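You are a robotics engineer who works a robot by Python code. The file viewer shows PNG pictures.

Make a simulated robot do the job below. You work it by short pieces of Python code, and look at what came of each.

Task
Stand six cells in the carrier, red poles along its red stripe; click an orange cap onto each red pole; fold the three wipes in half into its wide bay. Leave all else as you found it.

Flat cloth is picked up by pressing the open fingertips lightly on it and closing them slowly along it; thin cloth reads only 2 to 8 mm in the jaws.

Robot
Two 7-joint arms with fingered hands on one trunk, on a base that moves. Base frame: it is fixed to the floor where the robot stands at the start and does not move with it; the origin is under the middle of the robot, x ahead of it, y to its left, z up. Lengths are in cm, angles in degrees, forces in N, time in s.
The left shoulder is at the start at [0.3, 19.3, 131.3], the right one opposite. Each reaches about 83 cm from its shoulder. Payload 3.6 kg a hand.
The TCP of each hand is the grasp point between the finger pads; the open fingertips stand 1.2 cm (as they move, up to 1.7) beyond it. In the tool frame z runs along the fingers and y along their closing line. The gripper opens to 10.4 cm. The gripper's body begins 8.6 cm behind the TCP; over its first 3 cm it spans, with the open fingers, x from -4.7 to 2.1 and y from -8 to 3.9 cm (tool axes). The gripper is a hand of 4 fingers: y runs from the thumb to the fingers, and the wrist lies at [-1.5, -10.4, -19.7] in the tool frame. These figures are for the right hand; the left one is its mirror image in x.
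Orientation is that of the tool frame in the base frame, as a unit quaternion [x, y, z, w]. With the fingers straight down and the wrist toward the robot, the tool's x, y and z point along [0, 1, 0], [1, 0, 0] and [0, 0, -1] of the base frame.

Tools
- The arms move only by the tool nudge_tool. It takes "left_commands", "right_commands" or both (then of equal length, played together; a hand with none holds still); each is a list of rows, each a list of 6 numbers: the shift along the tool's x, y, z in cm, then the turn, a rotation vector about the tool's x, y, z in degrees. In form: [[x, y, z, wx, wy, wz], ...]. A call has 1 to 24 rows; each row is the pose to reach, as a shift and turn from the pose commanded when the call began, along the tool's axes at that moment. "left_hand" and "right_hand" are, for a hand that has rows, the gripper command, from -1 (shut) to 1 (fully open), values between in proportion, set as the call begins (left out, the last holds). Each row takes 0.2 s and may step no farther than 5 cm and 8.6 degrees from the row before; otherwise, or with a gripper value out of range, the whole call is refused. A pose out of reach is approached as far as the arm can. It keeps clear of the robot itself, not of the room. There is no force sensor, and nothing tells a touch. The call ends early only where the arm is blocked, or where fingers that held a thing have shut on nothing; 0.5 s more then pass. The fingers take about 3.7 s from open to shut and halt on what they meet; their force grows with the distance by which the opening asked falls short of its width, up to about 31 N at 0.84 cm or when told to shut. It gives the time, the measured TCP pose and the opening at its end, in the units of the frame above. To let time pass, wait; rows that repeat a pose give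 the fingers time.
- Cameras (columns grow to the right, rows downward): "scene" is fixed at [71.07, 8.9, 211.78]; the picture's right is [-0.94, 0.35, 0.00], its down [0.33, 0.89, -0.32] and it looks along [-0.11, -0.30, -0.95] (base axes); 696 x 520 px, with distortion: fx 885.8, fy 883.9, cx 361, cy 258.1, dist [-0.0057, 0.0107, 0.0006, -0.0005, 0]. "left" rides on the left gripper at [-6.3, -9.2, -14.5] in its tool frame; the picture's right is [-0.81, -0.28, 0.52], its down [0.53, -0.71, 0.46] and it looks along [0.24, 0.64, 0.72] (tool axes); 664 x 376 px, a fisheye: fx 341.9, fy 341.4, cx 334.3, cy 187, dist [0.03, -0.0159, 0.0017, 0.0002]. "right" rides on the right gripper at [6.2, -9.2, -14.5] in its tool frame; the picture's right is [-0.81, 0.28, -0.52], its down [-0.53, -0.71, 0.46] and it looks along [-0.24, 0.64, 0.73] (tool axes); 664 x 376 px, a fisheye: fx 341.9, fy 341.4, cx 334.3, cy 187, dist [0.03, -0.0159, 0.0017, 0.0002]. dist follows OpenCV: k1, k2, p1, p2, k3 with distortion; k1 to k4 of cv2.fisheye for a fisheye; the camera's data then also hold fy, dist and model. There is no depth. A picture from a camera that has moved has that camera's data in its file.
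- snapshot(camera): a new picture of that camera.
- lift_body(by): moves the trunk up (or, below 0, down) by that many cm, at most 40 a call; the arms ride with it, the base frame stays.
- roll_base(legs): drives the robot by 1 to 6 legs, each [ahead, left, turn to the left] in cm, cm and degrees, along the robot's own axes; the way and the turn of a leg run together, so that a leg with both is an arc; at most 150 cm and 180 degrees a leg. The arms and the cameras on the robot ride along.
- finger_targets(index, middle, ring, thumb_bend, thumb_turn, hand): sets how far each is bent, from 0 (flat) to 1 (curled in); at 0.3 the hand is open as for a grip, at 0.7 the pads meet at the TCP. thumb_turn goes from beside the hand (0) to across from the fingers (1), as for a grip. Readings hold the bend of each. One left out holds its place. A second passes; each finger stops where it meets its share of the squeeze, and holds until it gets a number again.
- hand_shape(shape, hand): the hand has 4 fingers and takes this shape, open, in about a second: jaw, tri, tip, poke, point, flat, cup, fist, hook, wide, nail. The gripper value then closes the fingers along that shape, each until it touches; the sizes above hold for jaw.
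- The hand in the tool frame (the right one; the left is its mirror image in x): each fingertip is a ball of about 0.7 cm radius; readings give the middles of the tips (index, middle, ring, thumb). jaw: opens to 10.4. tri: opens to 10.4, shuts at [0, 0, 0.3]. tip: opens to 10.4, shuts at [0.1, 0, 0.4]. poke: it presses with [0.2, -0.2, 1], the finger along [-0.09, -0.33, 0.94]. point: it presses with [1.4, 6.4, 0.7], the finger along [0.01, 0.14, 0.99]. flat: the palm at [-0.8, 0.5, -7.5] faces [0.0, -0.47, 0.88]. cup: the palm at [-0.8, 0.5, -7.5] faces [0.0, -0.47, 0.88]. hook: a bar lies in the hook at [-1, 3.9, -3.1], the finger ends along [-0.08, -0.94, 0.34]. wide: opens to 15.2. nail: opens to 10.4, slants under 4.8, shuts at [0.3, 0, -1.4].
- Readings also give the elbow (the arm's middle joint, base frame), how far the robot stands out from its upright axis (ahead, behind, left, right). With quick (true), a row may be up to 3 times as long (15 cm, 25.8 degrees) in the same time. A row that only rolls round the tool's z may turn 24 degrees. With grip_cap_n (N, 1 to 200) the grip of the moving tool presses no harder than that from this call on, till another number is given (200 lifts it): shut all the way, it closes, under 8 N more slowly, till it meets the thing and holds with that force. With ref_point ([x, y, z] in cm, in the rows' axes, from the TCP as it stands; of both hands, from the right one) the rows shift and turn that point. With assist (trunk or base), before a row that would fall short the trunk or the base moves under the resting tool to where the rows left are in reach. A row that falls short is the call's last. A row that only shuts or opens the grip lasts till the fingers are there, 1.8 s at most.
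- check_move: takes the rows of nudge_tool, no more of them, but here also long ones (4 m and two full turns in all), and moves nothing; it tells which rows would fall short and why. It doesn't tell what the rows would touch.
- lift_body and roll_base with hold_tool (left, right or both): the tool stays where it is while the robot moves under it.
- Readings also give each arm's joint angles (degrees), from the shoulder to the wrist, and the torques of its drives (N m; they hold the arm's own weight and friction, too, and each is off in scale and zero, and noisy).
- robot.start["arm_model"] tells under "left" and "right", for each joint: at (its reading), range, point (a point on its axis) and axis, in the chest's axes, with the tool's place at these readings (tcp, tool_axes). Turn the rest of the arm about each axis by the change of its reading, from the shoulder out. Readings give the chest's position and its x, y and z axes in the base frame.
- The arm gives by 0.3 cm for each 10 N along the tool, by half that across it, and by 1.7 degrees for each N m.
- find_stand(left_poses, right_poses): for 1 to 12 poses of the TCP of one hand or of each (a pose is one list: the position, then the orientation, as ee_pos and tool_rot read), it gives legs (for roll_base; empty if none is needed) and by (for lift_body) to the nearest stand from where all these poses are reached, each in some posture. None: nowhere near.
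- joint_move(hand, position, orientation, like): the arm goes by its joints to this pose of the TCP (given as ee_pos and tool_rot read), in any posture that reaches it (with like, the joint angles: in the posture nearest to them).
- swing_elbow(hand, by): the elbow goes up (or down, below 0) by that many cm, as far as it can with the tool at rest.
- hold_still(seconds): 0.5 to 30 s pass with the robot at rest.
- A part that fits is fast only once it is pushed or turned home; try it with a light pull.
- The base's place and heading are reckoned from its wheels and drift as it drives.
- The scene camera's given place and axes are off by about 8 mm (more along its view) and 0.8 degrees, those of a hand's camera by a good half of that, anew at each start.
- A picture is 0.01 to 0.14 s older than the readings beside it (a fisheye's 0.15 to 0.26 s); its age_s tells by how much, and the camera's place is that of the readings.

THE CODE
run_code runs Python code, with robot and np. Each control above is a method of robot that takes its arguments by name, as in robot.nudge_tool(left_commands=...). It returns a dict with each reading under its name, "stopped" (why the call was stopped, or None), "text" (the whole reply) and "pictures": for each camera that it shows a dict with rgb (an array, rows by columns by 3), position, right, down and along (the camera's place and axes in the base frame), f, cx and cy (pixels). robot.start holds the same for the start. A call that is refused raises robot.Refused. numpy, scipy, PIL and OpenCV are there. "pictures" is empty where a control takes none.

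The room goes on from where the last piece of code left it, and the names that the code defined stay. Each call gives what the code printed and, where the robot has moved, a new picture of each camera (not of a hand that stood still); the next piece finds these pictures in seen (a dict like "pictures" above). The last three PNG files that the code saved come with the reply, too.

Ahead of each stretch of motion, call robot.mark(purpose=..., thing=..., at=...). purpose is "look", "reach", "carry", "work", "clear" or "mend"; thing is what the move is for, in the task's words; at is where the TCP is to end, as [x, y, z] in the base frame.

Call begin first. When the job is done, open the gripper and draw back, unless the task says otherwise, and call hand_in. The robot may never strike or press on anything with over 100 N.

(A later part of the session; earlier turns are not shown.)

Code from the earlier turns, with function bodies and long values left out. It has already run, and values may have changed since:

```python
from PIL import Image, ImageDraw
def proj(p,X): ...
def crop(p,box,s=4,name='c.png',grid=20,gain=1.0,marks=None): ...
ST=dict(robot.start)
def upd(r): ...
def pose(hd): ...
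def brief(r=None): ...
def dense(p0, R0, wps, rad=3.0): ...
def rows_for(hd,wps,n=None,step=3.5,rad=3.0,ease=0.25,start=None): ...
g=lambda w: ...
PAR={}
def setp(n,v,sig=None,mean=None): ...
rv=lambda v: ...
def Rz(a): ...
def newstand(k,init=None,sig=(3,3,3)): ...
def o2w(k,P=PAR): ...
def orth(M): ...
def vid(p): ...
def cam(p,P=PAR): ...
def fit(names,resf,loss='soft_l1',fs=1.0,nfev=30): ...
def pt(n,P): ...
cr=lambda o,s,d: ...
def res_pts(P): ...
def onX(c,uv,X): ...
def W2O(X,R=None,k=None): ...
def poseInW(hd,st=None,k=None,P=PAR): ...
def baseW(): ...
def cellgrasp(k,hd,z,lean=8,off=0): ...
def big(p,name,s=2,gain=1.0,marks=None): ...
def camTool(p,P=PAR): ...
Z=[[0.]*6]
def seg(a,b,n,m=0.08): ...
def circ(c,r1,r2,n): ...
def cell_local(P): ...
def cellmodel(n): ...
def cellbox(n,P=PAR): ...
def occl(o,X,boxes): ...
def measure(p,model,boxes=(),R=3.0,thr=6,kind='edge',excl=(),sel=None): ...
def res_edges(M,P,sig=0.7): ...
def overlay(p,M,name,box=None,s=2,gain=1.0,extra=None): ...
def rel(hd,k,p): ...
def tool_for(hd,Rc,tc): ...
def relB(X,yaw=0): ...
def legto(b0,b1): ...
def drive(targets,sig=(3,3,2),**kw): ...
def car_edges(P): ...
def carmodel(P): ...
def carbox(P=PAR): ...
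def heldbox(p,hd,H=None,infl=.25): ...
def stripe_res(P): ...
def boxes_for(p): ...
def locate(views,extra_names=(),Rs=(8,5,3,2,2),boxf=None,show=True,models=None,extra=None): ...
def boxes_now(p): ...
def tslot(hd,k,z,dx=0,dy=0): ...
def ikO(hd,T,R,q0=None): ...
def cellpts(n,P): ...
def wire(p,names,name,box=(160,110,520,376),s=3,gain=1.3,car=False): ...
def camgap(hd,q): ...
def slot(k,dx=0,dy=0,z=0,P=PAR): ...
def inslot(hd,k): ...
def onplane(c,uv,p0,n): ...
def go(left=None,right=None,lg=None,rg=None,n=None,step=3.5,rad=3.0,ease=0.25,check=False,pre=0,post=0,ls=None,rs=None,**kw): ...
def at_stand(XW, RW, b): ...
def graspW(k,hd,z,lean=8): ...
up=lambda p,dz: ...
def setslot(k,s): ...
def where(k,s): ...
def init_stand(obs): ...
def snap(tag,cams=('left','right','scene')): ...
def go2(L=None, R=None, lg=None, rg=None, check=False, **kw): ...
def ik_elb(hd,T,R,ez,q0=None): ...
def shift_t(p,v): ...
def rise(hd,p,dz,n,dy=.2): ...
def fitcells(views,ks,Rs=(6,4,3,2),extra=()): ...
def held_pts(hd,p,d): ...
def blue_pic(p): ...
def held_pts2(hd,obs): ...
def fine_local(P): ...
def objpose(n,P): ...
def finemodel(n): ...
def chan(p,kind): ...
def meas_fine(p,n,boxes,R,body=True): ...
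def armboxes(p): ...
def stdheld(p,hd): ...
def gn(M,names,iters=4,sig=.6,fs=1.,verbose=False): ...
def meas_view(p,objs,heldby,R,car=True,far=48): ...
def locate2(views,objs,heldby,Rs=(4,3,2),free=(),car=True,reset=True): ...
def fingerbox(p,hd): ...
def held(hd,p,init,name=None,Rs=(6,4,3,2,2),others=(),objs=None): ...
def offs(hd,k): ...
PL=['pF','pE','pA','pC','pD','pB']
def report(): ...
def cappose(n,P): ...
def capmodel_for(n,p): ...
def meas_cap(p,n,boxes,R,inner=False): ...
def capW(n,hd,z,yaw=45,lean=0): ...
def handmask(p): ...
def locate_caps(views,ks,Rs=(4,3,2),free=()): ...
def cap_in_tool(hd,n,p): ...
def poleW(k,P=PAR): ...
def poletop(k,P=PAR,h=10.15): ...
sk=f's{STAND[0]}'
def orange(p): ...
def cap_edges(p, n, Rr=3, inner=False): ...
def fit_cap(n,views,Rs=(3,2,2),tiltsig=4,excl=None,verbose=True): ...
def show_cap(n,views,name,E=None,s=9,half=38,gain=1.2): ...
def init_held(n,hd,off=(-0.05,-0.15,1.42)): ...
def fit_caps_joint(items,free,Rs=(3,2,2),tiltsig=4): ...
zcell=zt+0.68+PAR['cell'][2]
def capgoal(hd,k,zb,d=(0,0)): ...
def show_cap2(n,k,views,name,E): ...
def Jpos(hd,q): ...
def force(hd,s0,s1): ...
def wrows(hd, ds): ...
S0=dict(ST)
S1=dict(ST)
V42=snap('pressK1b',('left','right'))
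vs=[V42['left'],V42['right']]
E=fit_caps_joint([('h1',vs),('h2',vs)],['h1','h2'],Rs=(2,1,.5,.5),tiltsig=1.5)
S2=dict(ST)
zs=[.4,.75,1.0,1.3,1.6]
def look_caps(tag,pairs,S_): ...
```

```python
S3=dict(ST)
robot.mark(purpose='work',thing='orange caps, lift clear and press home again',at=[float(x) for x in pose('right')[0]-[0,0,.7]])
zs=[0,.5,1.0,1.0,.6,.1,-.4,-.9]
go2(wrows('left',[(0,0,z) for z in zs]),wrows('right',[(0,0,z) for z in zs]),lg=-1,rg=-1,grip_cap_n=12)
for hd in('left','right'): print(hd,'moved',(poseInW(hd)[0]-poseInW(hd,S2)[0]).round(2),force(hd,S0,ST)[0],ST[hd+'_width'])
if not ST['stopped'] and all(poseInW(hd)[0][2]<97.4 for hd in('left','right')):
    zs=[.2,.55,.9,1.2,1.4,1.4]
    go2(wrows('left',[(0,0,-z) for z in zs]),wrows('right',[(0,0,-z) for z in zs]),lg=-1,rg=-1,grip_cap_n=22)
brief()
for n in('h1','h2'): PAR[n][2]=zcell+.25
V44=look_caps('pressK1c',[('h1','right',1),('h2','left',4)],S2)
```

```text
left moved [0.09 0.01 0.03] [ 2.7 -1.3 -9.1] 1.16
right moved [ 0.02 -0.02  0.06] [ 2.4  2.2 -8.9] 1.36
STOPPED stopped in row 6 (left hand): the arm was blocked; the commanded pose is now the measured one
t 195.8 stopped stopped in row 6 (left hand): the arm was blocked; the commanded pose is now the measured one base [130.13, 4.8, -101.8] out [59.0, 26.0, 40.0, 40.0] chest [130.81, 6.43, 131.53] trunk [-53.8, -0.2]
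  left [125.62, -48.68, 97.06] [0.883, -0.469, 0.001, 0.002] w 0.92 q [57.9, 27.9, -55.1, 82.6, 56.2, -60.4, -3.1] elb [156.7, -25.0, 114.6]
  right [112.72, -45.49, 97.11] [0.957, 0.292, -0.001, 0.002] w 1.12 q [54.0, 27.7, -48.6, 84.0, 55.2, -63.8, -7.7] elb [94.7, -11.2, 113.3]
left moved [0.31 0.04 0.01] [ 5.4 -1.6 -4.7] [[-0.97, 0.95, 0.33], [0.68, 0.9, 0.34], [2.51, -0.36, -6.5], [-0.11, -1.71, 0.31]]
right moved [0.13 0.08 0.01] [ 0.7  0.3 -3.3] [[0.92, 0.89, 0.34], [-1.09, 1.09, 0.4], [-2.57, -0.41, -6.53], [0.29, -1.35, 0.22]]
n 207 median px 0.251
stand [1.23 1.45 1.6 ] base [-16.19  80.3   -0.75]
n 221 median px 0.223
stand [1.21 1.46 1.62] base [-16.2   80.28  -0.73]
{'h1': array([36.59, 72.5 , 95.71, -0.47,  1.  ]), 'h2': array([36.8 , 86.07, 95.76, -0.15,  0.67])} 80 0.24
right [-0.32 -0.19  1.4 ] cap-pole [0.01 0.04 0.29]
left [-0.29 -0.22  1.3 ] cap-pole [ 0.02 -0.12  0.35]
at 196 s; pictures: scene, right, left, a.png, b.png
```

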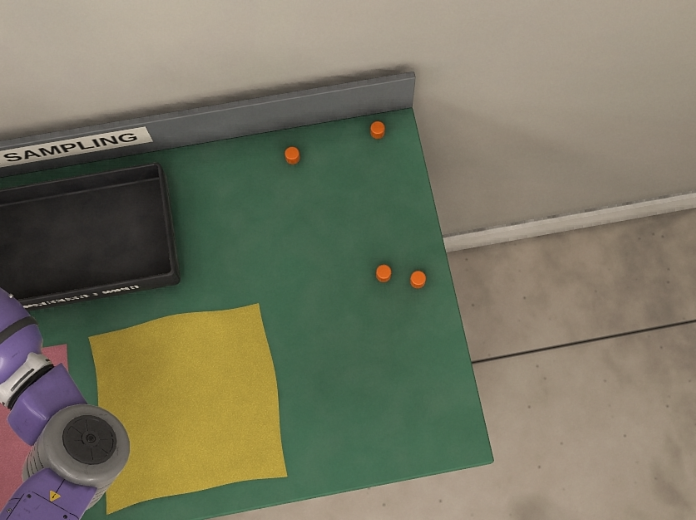

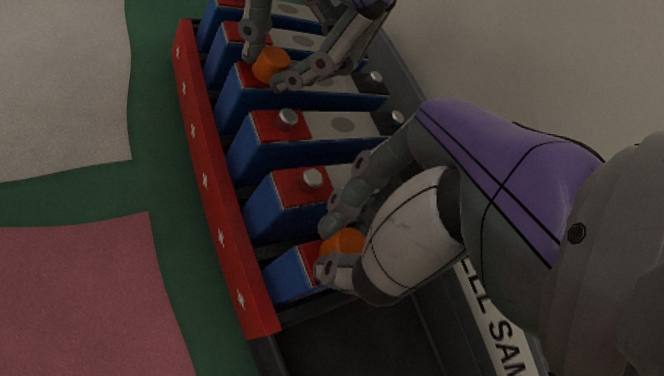

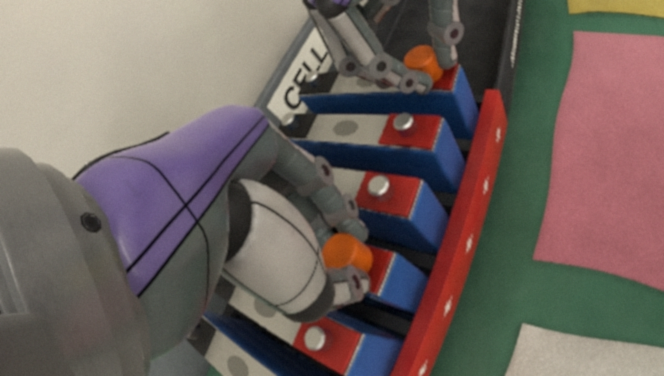

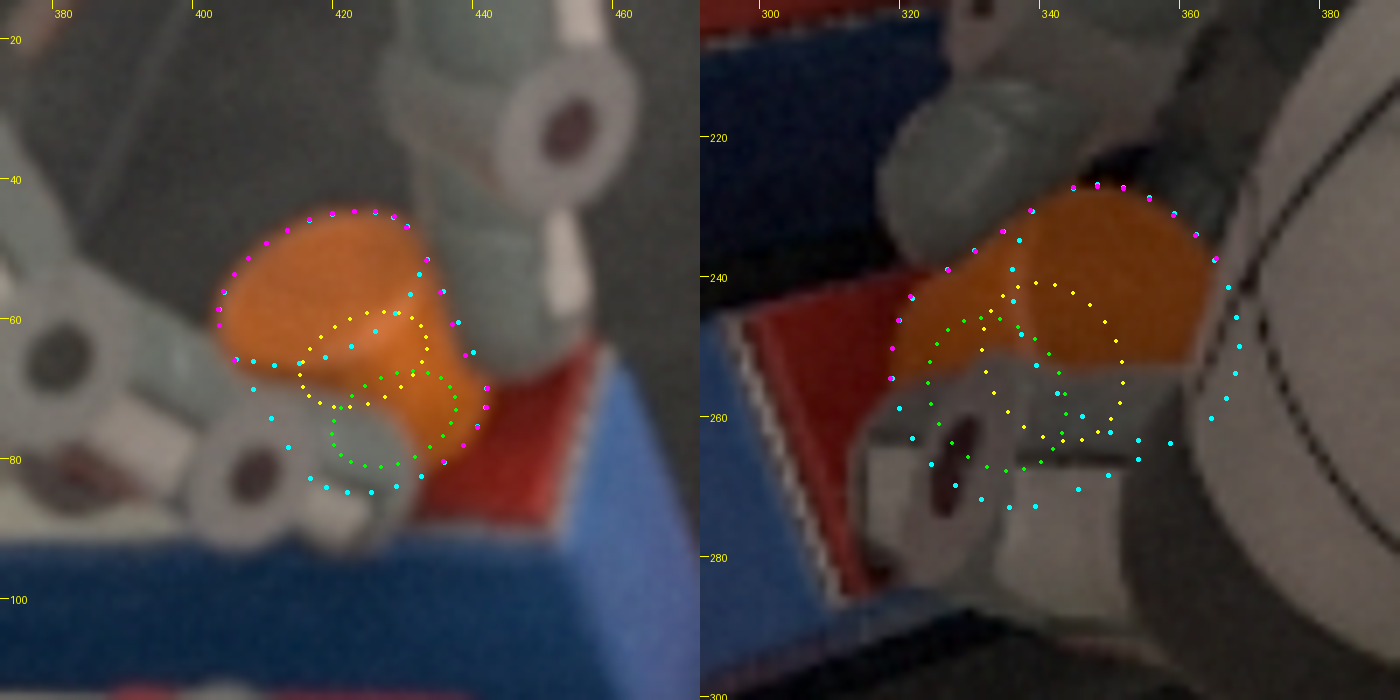

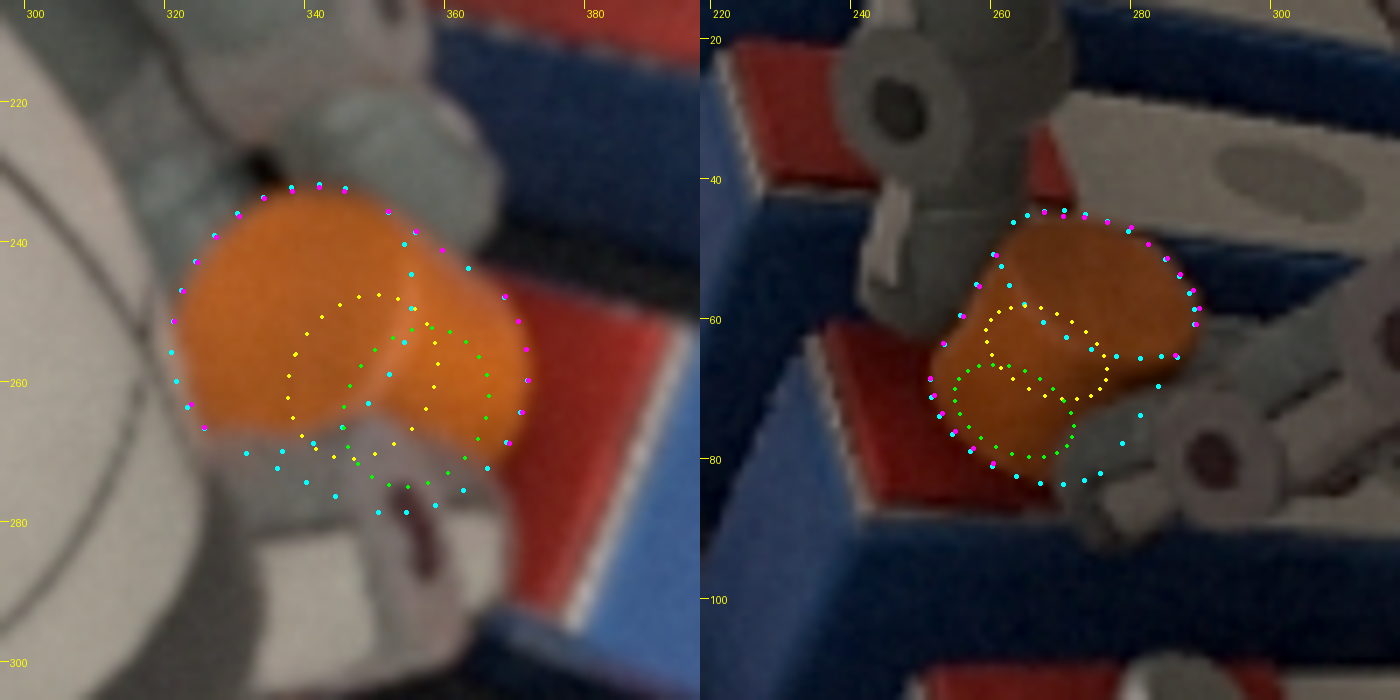

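```python
S4=dict(ST)
robot.mark(purpose='work',thing='orange caps, light pull',at=[float(x) for x in pose('right')[0]+[0,0,.5]])
go2([Z,Z],[Z,Z],lg=-1,rg=-1,grip_cap_n=1)
for hd in('left','right'): print(hd,ST['t'],force(hd,S0,ST)[0],ST[hd+'_width'],ST[hd+'_fingertips'])
zs=[.2,.4,.6,.75]
go2(wrows('left',[(0,0,z) for z in zs]),wrows('right',[(0,0,z) for z in zs])); brief()
V45=look_caps('pullK1b',[('h1','right',1),('h2','left',4)],S4)
```

```text
Traceback (most recent call last):
  File "code102", line 4, in <module>
    go2([Z,Z],[Z,Z],lg=-1,rg=-1,grip_cap_n=1)
    ~~~^^^^^^^^^^^^^^^^^^^^^^^^^^^^^^^^^^^^^^
  File "code37", line 10, in go2
    r=upd(robot.nudge_tool(**a,**kw))
          ~~~~~~~~~~~~~~~~^^^^^^^^^^
Refused: a row must be a list of 6 entries
at 196 s; pictures: none, as the robot has not moved
```

```python
print(Z)
go2(Z*2,Z*2,lg=-1,rg=-1,grip_cap_n=1)
for hd in('left','right'): print(hd,ST['t'],force(hd,S0,ST)[0],ST[hd+'_width'],ST[hd+'_fingertips'])
zs=[.2,.4,.6,.75]
go2(wrows('left',[(0,0,z) for z in zs]),wrows('right',[(0,0,z) for z in zs])); brief()
V45=look_caps('pullK1b',[('h1','right',1),('h2','left',4)],S4)
```

```text
[[0.0, 0.0, 0.0, 0.0, 0.0, 0.0]]
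left 196.7 [ 5.2 -1.6 -3.7] 1.04 [[-0.84, 1.05, 0.39], [0.87, 1.01, 0.39], [2.48, -0.53, -6.5], [-0.17, -1.78, 0.23]]
right 196.7 [ 5.1  0.9 -4.6] 1.24 [[0.91, 1.08, 0.45], [-0.89, 1.28, 0.46], [-2.57, -0.41, -6.53], [0.07, -1.64, 0.3]]
t 198.6 stopped None base [130.13, 4.8, -101.8] out [59.0, 26.0, 40.0, 40.0] chest [130.8, 6.37, 131.61] trunk [-53.8, -0.2]
  left [125.59, -48.92, 98.08] [0.883, -0.469, 0.001, 0.01] w 1.16 q [58.1, 28.3, -54.7, 83.6, 56.1, -60.7, -2.8] elb [157.0, -25.0, 114.9]
  right [112.6, -45.71, 98.14] [0.957, 0.29, -0.003, 0.007] w 1.28 q [54.3, 28.1, -48.3, 85.1, 55.0, -64.2, -7.1] elb [94.5, -11.1, 113.6]
left moved [0.24 0.02 1.02] [ 3.6 -1.9 -2. ] [[-0.88, 1.14, 0.46], [0.87, 1.01, 0.39], [2.52, -0.64, -5.71], [0.1, -1.85, 0.3]]
right moved [ 0.24 -0.08  1.03] [ 0.3  0.3 -0.5] [[0.98, 1.17, 0.42], [-0.95, 1.34, 0.41], [-2.45, -0.71, -5.84], [-0.05, -1.83, 0.29]]
n 131 median px 0.644
stand [1.06 1.4  1.76] base [-16.12  80.14  -0.59]
n 216 median px 0.526
stand [0.86 1.39 1.97] base [-16.08  79.95  -0.38]
{'h1': array([36.81, 72.52, 96.43, -1.2 ,  0.99]), 'h2': array([37.  , 86.06, 96.5 , -0.56,  1.57])} 37 0.19
right [-0.09 -0.26  1.71] cap-pole [0.22 0.06 1.01]
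left [-0.4  -0.32  1.58] cap-pole [ 0.22 -0.13  1.08]
at 199 s; pictures: scene, right, left, a.png, b.png
```

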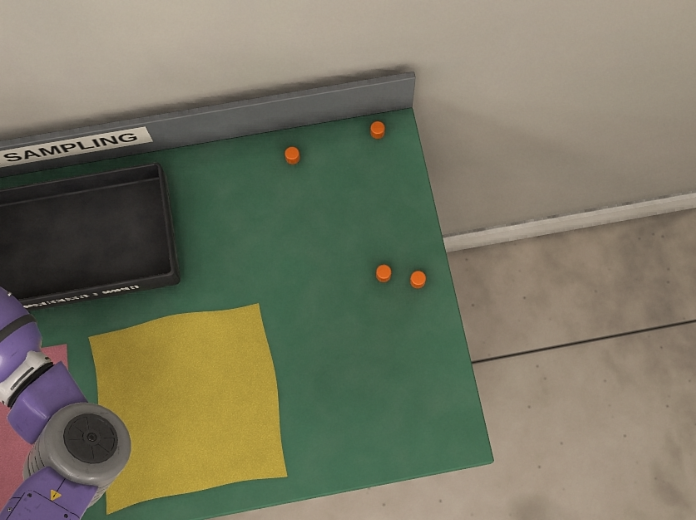

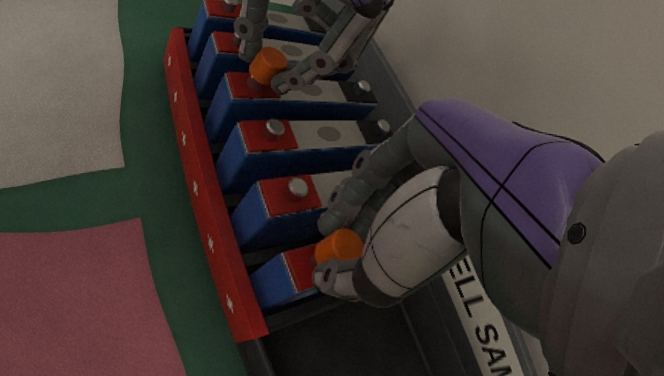

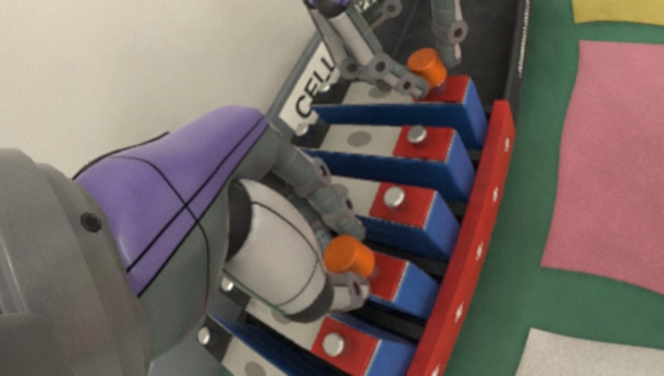

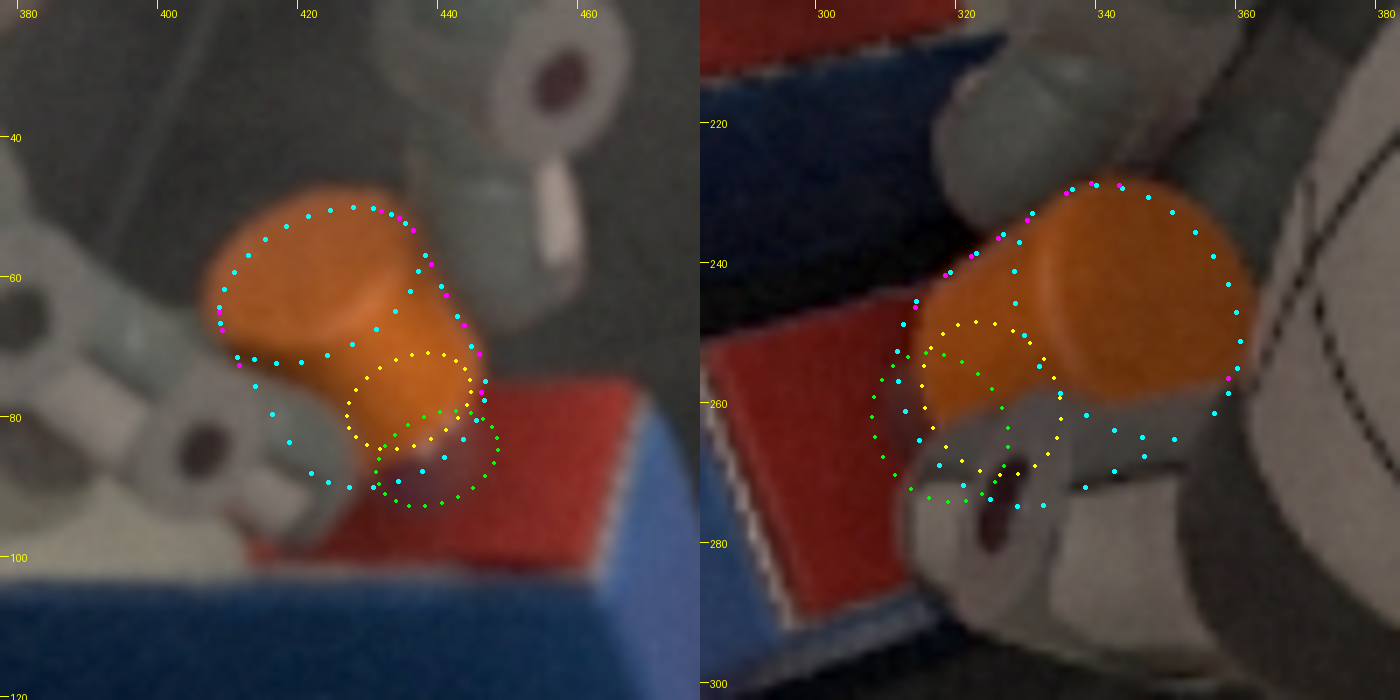

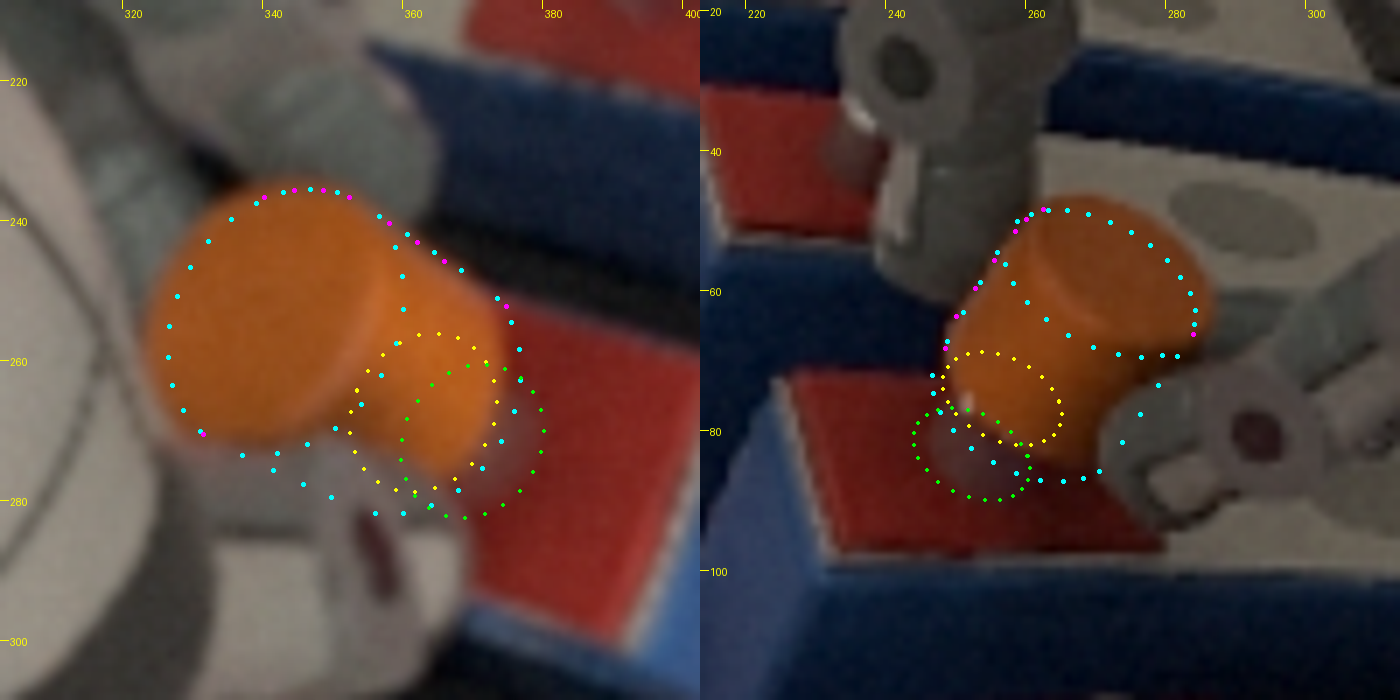

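```python
V46=snap('afterpull',('left','right')); vs=[V46['left'],V46['right']]
PAR[sk]=np.array([1.22,1.33,1.6])
M=locate2(vs,PL,[],Rs=(4,3,2,2),free=(),car=False)
for n,hd in(('h1','right'),('h2','left')): init_held(n,hd,(-.2,-.22,1.45))
E=fit_caps_joint([('h1',vs),('h2',vs)],['h1','h2'],Rs=(3,2,1,.5,.5),tiltsig=3)
for n,hd,k in(('h1','right',1),('h2','left',4)): print(hd,cap_in_tool(hd,n,vs[0])[1],'cap-pole',(PAR[n][:3]-np.r_[poleW(k)[:2],zcell]).round(2))
show_cap2('h2',4,vs,'c.png',E[2:])
def balls(p,hd,box,name,s=10,gain=1.4):
    T,R=poseInW(hd,p['st'],p['stand']); c=cam(p); I=crop(p,box,s,name,gain=gain,grid=10); d=ImageDraw.Draw(I)
    for tp in np.array(p['st'][hd+'_fingertips'])[[0,1,3]]:
        X=T+R@tp; v=X-c['position']; v/=np.linalg.norm(v); a=np.cross(v,[0,0,1]); a/=np.linalg.norm(a); b=np.cross(v,a); t=np.linspace(0,6.28,30)
        for uu,vv in proj(c,X+.7*(np.cos(t)[:,None]*a+np.sin(t)[:,None]*b)):
            x=(uu-box[0]+.5)*s;y=(vv-box[1]+.5)*s; d.ellipse([x-1.5,y-1.5,x+1.5,y+1.5],fill=(0,255,255))
    I.save(name)
balls(V42['left'],'right',(360,20,480,110),'a.png',s=9); balls(V42['right'],'left',(220,15,340,105),'b.png',s=9)
```

```text
n 287 median px 0.309
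n 287 median px 0.311
stand [1.21 1.29 1.58] base [-16.03  80.31  -0.77]
{'h1': array([36.78, 72.54, 96.75, -0.11,  3.01]), 'h2': array([37.1 , 86.09, 96.77, -0.72,  3.52])} 90 0.25
right [-0.06 -0.26  1.39] cap-pole [0.19 0.09 1.33]
left [-0.37 -0.32  1.3 ] cap-pole [ 0.32 -0.1   1.36]
at 199 s; pictures: c.png, a.png, b.png
```

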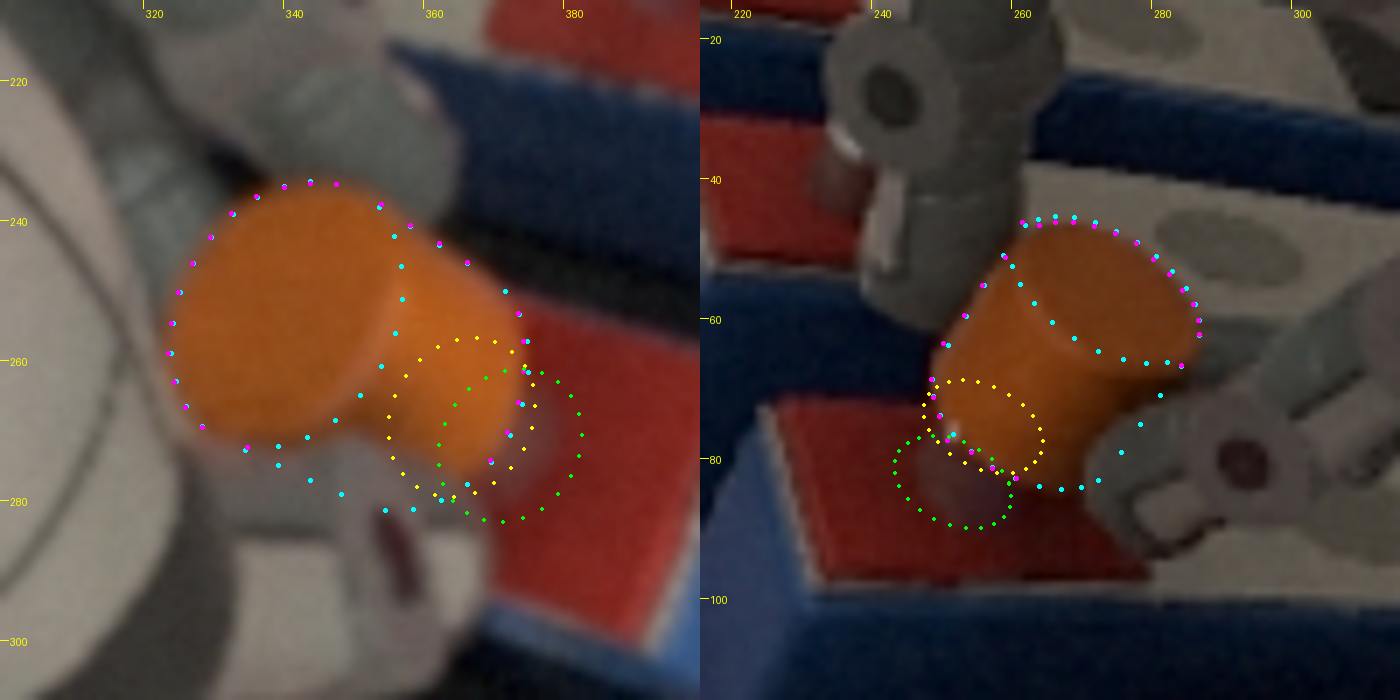

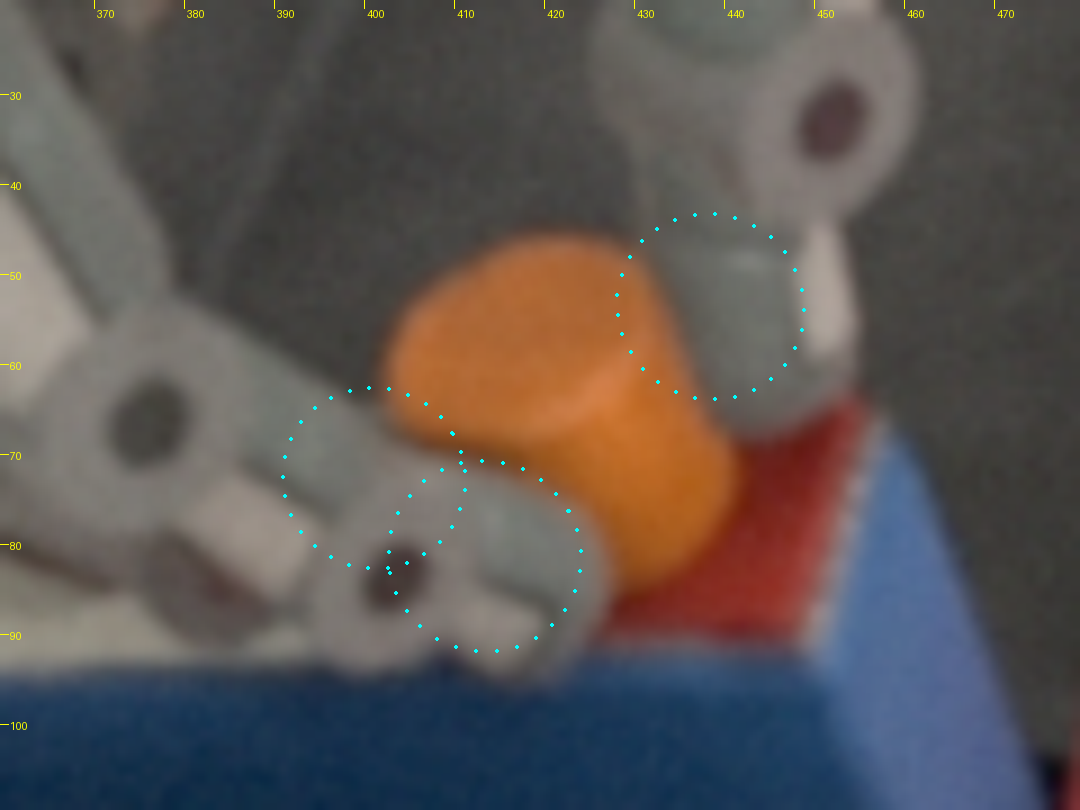

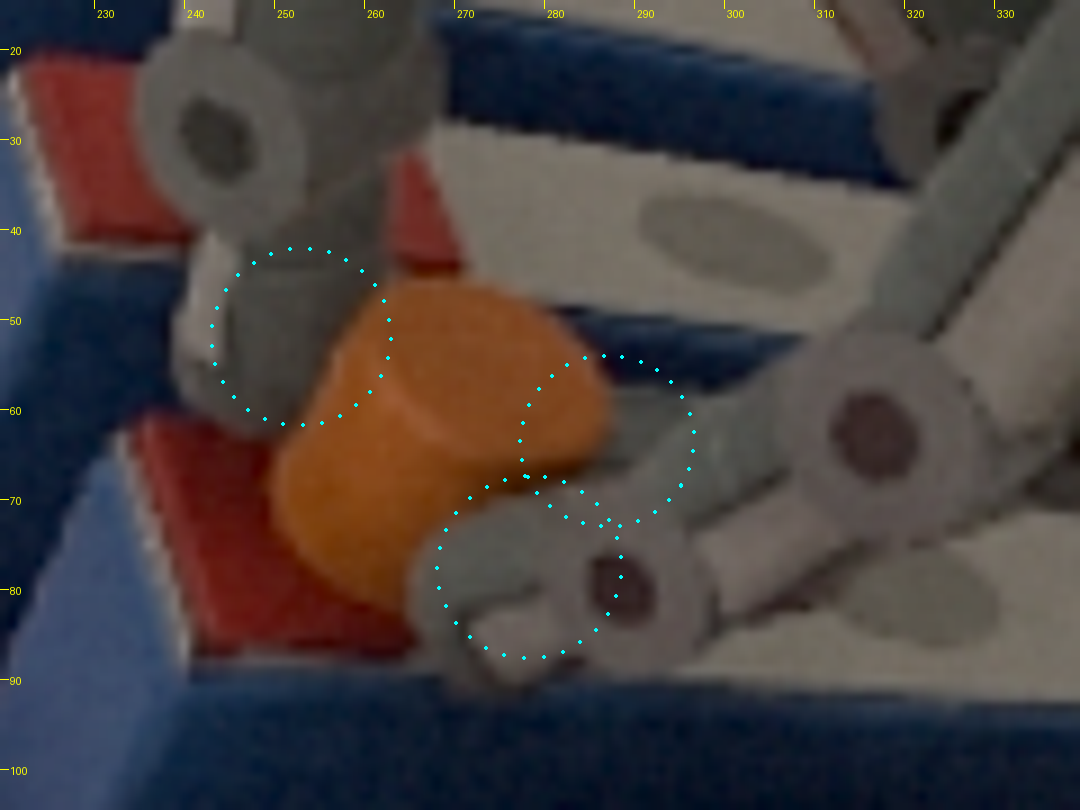

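```python
S5=dict(ST)
robot.mark(purpose='mend',thing='orange caps, regrip higher',at=[float(x) for x in pose('right')[0]-[0,0,.4]])
zs=[0.05,.45,.85,1.15]
go2(wrows('left',[(-.28,.07,-z) for z in zs]),wrows('right',[(-.17,-.06,-z) for z in zs]),lg=-1,rg=-1,grip_cap_n=5)
for hd in('left','right'): print(hd,poseInW(hd)[0].round(2),force(hd,S0,ST)[0],ST[hd+'_width'])
if all(poseInW(hd)[0][2]<97.45 for hd in('left','right')):
    dl,dr=[97.72+.12-poseInW(hd)[0][2] for hd in('left','right')]
    go2(Z+wrows('left',[(0,0,dl*f) for f in(.4,.8,1)]),Z+wrows('right',[(0,0,dr*f) for f in(.4,.8,1)]),lg=g(2.3),rg=g(2.3))
brief()
for n,k in(('h1',1),('h2',4)): PAR[n]=np.r_[poleW(k)[:2],zcell+.3,0,0]
V47=look_caps('regripK1',[('h1','right',1),('h2','left',4)],S5)
```

```text
left [37.31 86.16 97.06] [ 1.7 -2.1 -5.8] 1.08
right [36.72 72.69 97.21] [ 3.1  2.1 -6.8] 1.28
t 202.0 stopped None base [130.13, 4.8, -101.8] out [58.0, 26.0, 40.0, 40.0] chest [130.79, 6.36, 131.61] trunk [-53.8, -0.2]
  left [125.65, -48.66, 97.69] [0.883, -0.469, 0.001, 0.01] w 2.24 q [57.5, 28.5, -54.7, 84.1, 55.7, -60.4, -2.6] elb [157.1, -24.8, 114.7]
  right [112.55, -45.51, 97.62] [0.957, 0.29, -0.003, 0.007] w 2.12 q [53.6, 28.3, -48.3, 85.2, 54.8, -63.7, -7.2] elb [94.5, -10.9, 113.4]
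left moved [-0.27  0.01 -0.39] [ 1.1 -1.5 -0.7] [[-0.93, 1.69, 0.38], [0.94, 1.79, 0.34], [2.52, -0.59, -5.84], [0.0, -1.66, 0.15]]
right moved [-0.19 -0.09 -0.52] [-0.4 -0.2  0.2] [[0.94, 1.74, 0.39], [-0.91, 1.88, 0.41], [-2.52, -0.69, -5.7], [0.07, -1.97, 0.3]]
n 231 median px 0.265
stand [1.29 1.34 1.53] base [-16.1   80.38  -0.82]
n 250 median px 0.255
stand [1.28 1.35 1.54] base [-16.1   80.37  -0.81]
{'h1': array([36.61, 72.54, 95.71,  0.89,  1.71]), 'h2': array([36.86, 86.06, 95.99,  4.1 ,  1.18])} 92 0.25
right [-0.08 -0.15  1.91] cap-pole [0.03 0.09 0.29]
left [-0.36 -0.22  1.69] cap-pole [ 0.07 -0.13  0.58]
at 203 s; pictures: scene, right, left, a.png, b.png
```

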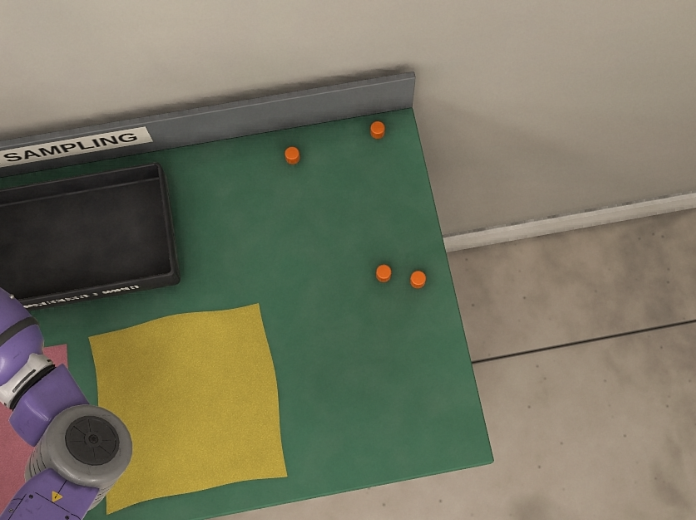

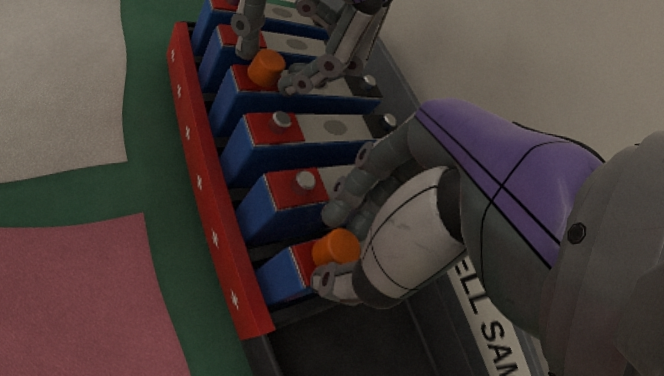

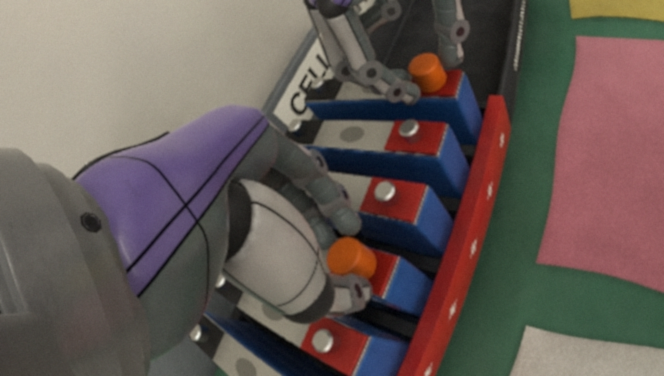

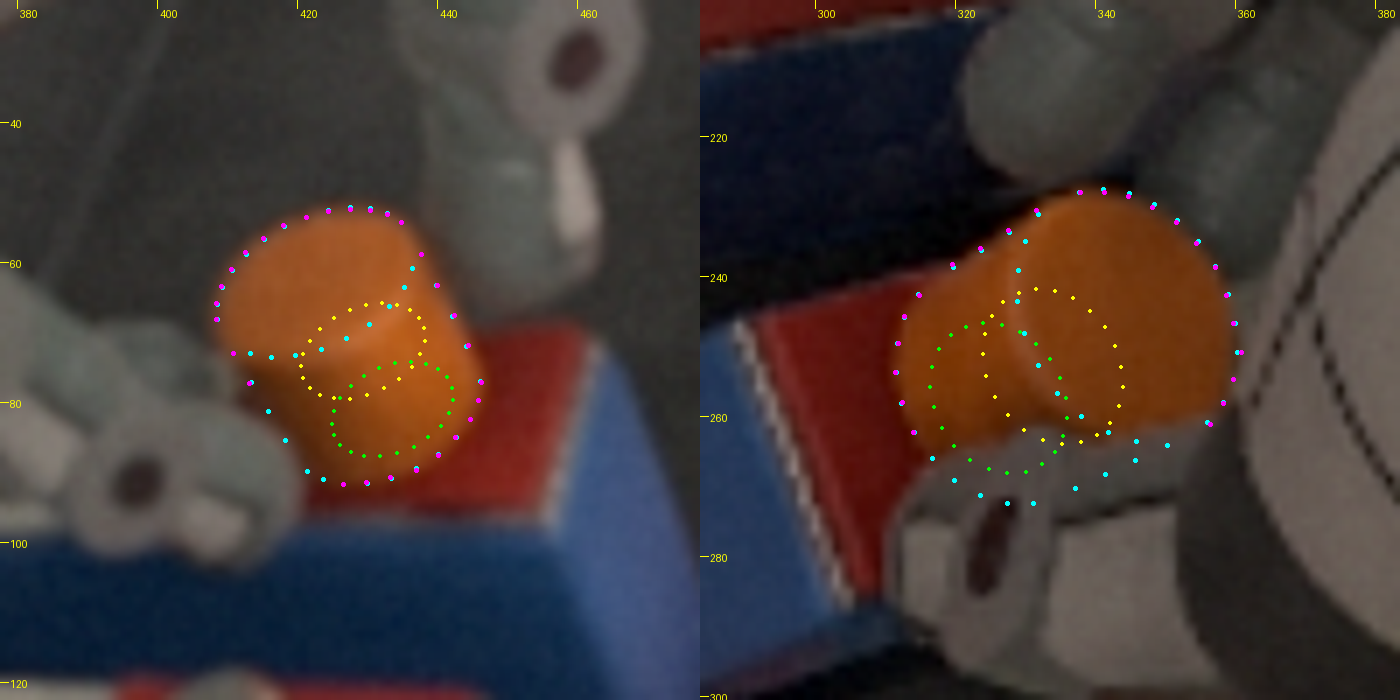

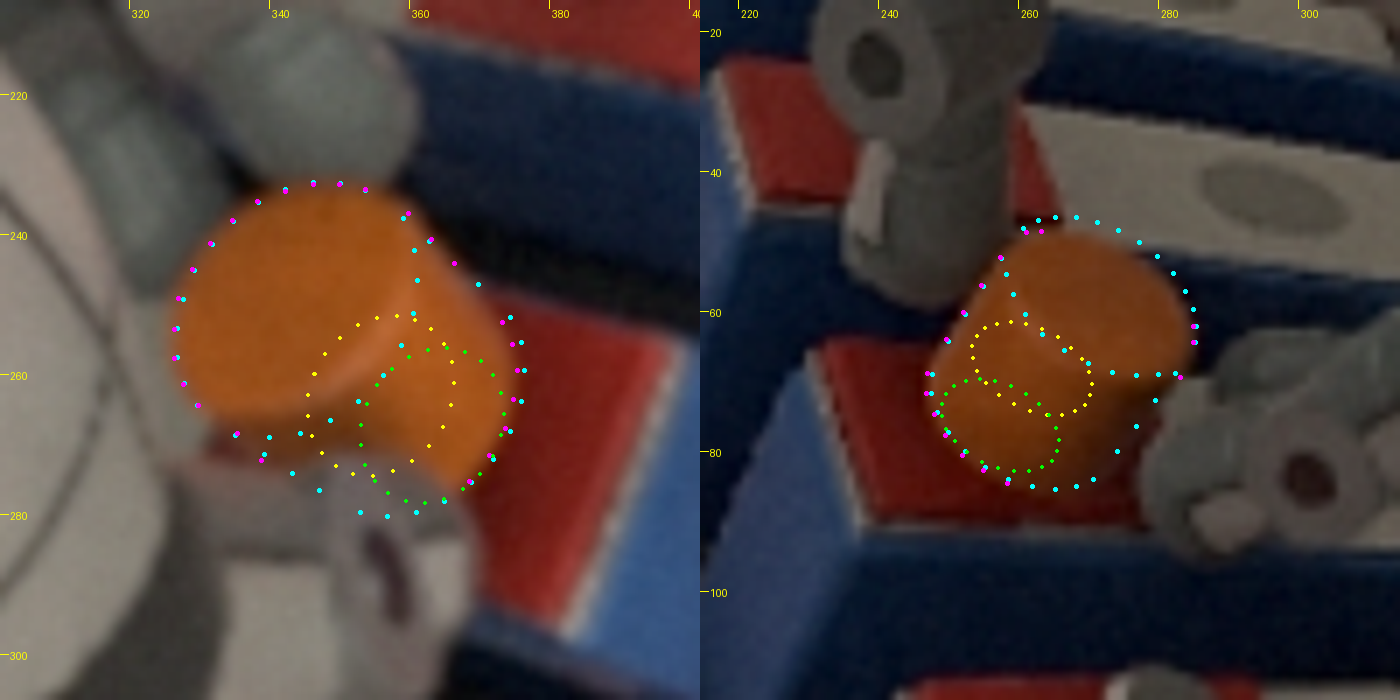

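```python
S6=dict(ST)
go2([[-.24,-.1,0,0,0,0]]*3,[[.04,0,0,0,0,0]]*3,lg=-1,rg=-1,grip_cap_n=15); brief()
V48=look_caps('regripK1b',[('h1','right',1),('h2','left',4)],S6)
```

```text
t 204.1 stopped None base [130.13, 4.8, -101.8] out [58.0, 26.0, 40.0, 40.0] chest [130.81, 6.37, 131.61] trunk [-53.8, -0.2]
  left [125.66, -48.41, 97.66] [0.883, -0.469, 0.001, 0.009] w 1.56 q [57.2, 28.7, -54.7, 84.7, 55.5, -60.6, -2.1] elb [157.2, -24.7, 114.6]
  right [112.56, -45.48, 97.57] [0.957, 0.29, -0.003, 0.007] w 1.08 q [53.5, 28.3, -48.3, 85.2, 54.8, -63.7, -7.3] elb [94.5, -10.8, 113.4]
left moved [-0.25 -0.04 -0.03] [ 1.9 -2.9 -0.5] [[-0.84, 1.41, 0.33], [0.79, 1.3, 0.33], [2.44, -0.73, -6.29], [-0.03, -1.46, 0.23]]
right moved [-0.03  0.   -0.05] [ 1.   1.1 -0.1] [[1.01, 1.18, 0.35], [-0.94, 1.47, 0.46], [-2.55, -0.6, -6.14], [0.02, -1.52, 0.29]]
n 241 median px 0.276
stand [1.27 1.36 1.55] base [-16.11  80.35  -0.8 ]
n 243 median px 0.278
stand [1.26 1.36 1.55] base [-16.11  80.35  -0.8 ]
{'h1': array([36.64, 72.55, 95.74,  0.71,  1.91]), 'h2': array([36.93, 86.1 , 95.85,  1.91, -0.09])} 92 0.22
right [-0.11 -0.1   1.83] cap-pole [0.05 0.09 0.32]
left [-0.06 -0.05  1.81] cap-pole [ 0.15 -0.1   0.43]
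at 204 s; pictures: scene, right, left, a.png, b.png
```

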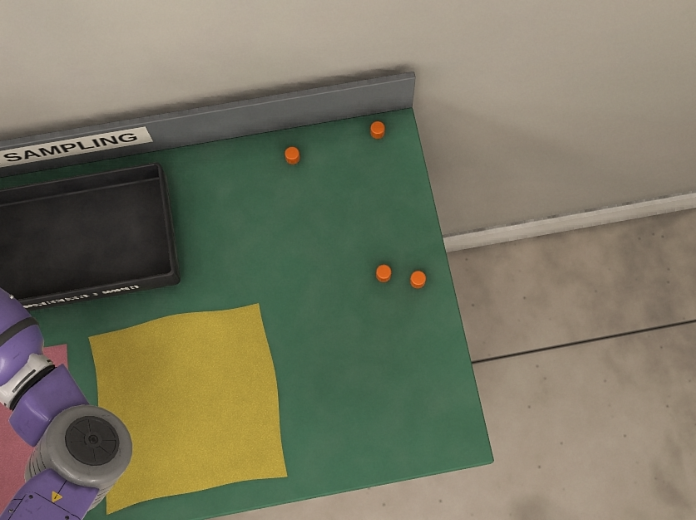

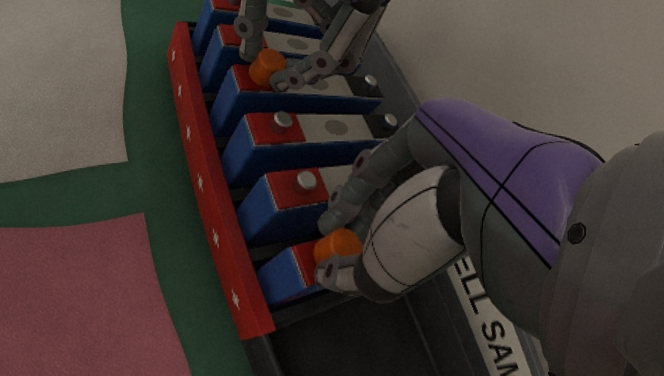

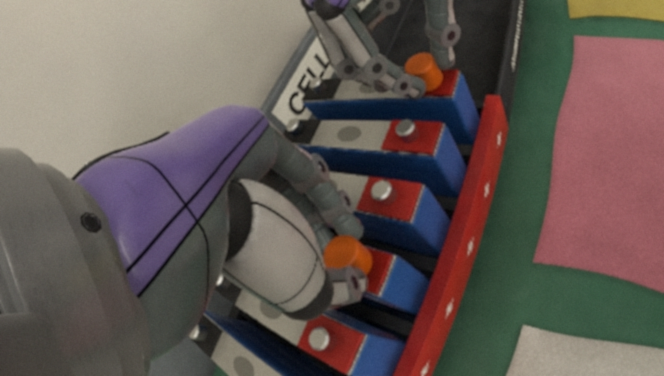

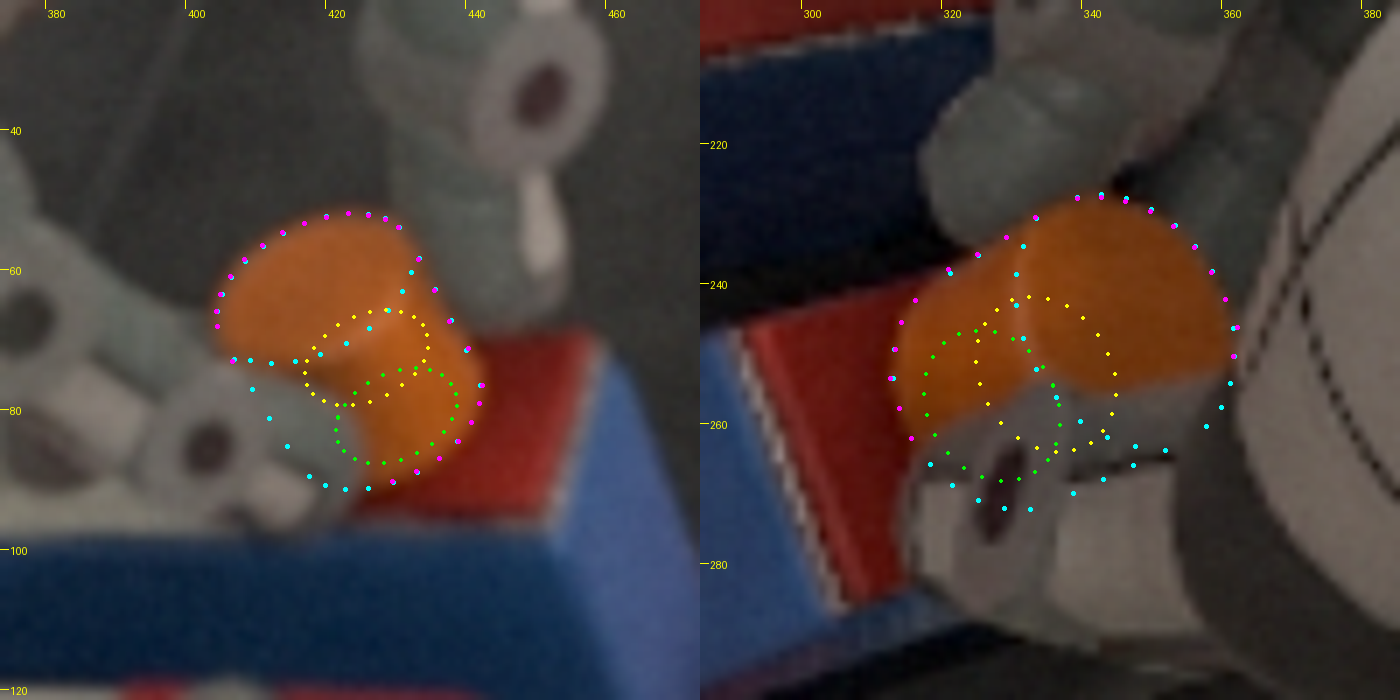

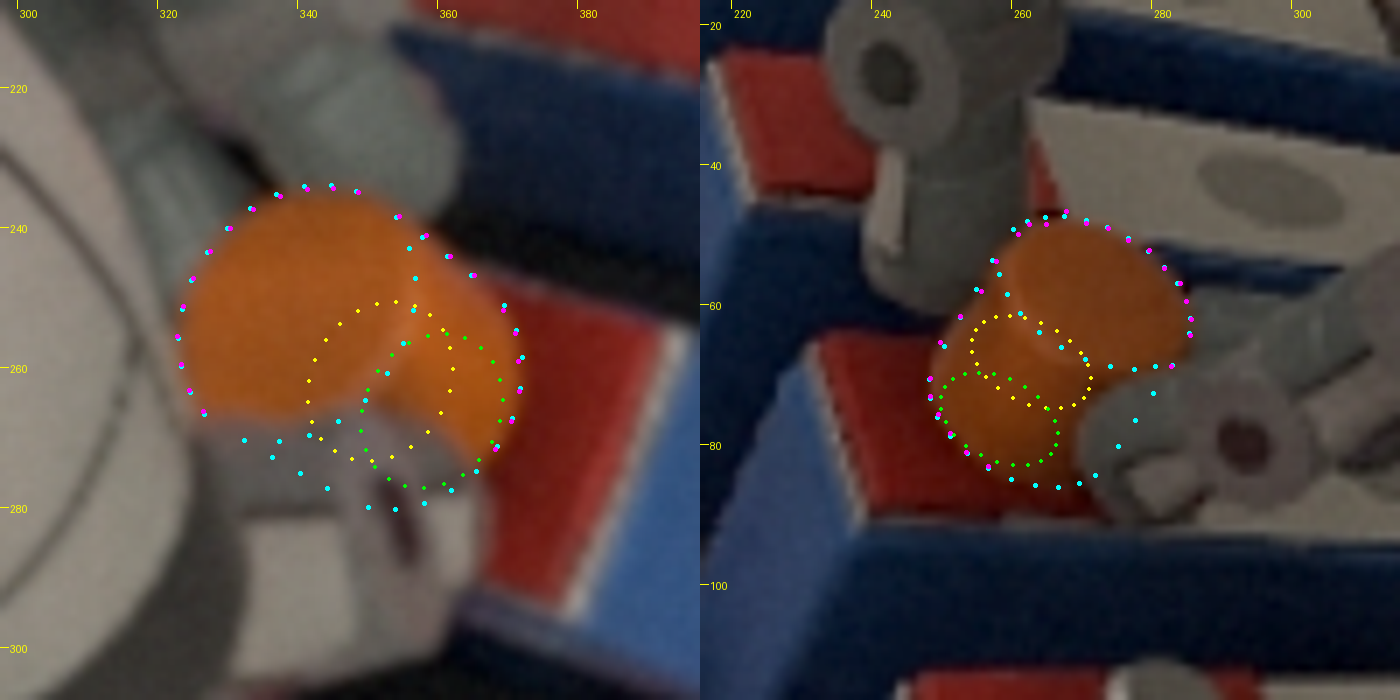

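```python
S7=dict(ST)
robot.mark(purpose='work',thing='orange caps onto the red poles',at=[float(x) for x in pose('right')[0]-[0,0,.2]])
zs=[.15,.45,.8,1.15,1.5]
go2(wrows('left',[(-.15+.08*z,.11,-z-.05) for z in zs]),wrows('right',[(-.06+.08*z,-.09,-z) for z in zs])); brief()
V49=look_caps('pressK1d',[('h1','right',1),('h2','left',4)],S7)
```

```text
t 205.4 stopped None base [130.13, 4.81, -101.8] out [58.0, 26.0, 40.0, 40.0] chest [130.9, 6.79, 131.65] trunk [-53.8, -0.2]
  left [125.66, -48.33, 97.12] [0.883, -0.469, -0.002, 0.017] w 1.6 q [56.3, 28.4, -54.7, 83.7, 55.3, -58.8, -3.0] elb [157.2, -24.5, 114.4]
  right [112.62, -45.51, 97.2] [0.957, 0.291, -0.003, 0.012] w 1.24 q [53.1, 27.8, -48.3, 83.8, 54.8, -62.4, -8.2] elb [94.7, -10.8, 113.3]
left moved [-0.08 -0.02 -0.54] [  2.9  -3.9 -19.2] [[-0.82, 1.35, 0.36], [1.0, 1.31, 0.24], [2.44, -0.47, -6.57], [0.2, -1.49, 0.25]]
right moved [ 0.02  0.06 -0.37] [ 12.6   4.9 -24.1] [[0.88, 1.12, 0.31], [-0.96, 1.36, 0.31], [-2.56, -0.45, -6.56], [0.02, -1.52, 0.29]]
n 213 median px 0.26
stand [1.38 1.34 1.4 ] base [-16.12  80.46  -0.95]
n 220 median px 0.268
stand [1.36 1.34 1.42] base [-16.12  80.44  -0.93]
{'h1': array([36.69, 72.59, 95.64,  0.84,  0.3 ]), 'h2': array([36.92, 86.09, 95.65,  0.85,  0.19])} 86 0.19
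right [-0.15 -0.07  1.56] cap-pole [0.11 0.13 0.23]
left [ 0.   -0.06  1.47] cap-pole [ 0.14 -0.1   0.24]
at 205 s; pictures: scene, right, left, a.png, b.png
```

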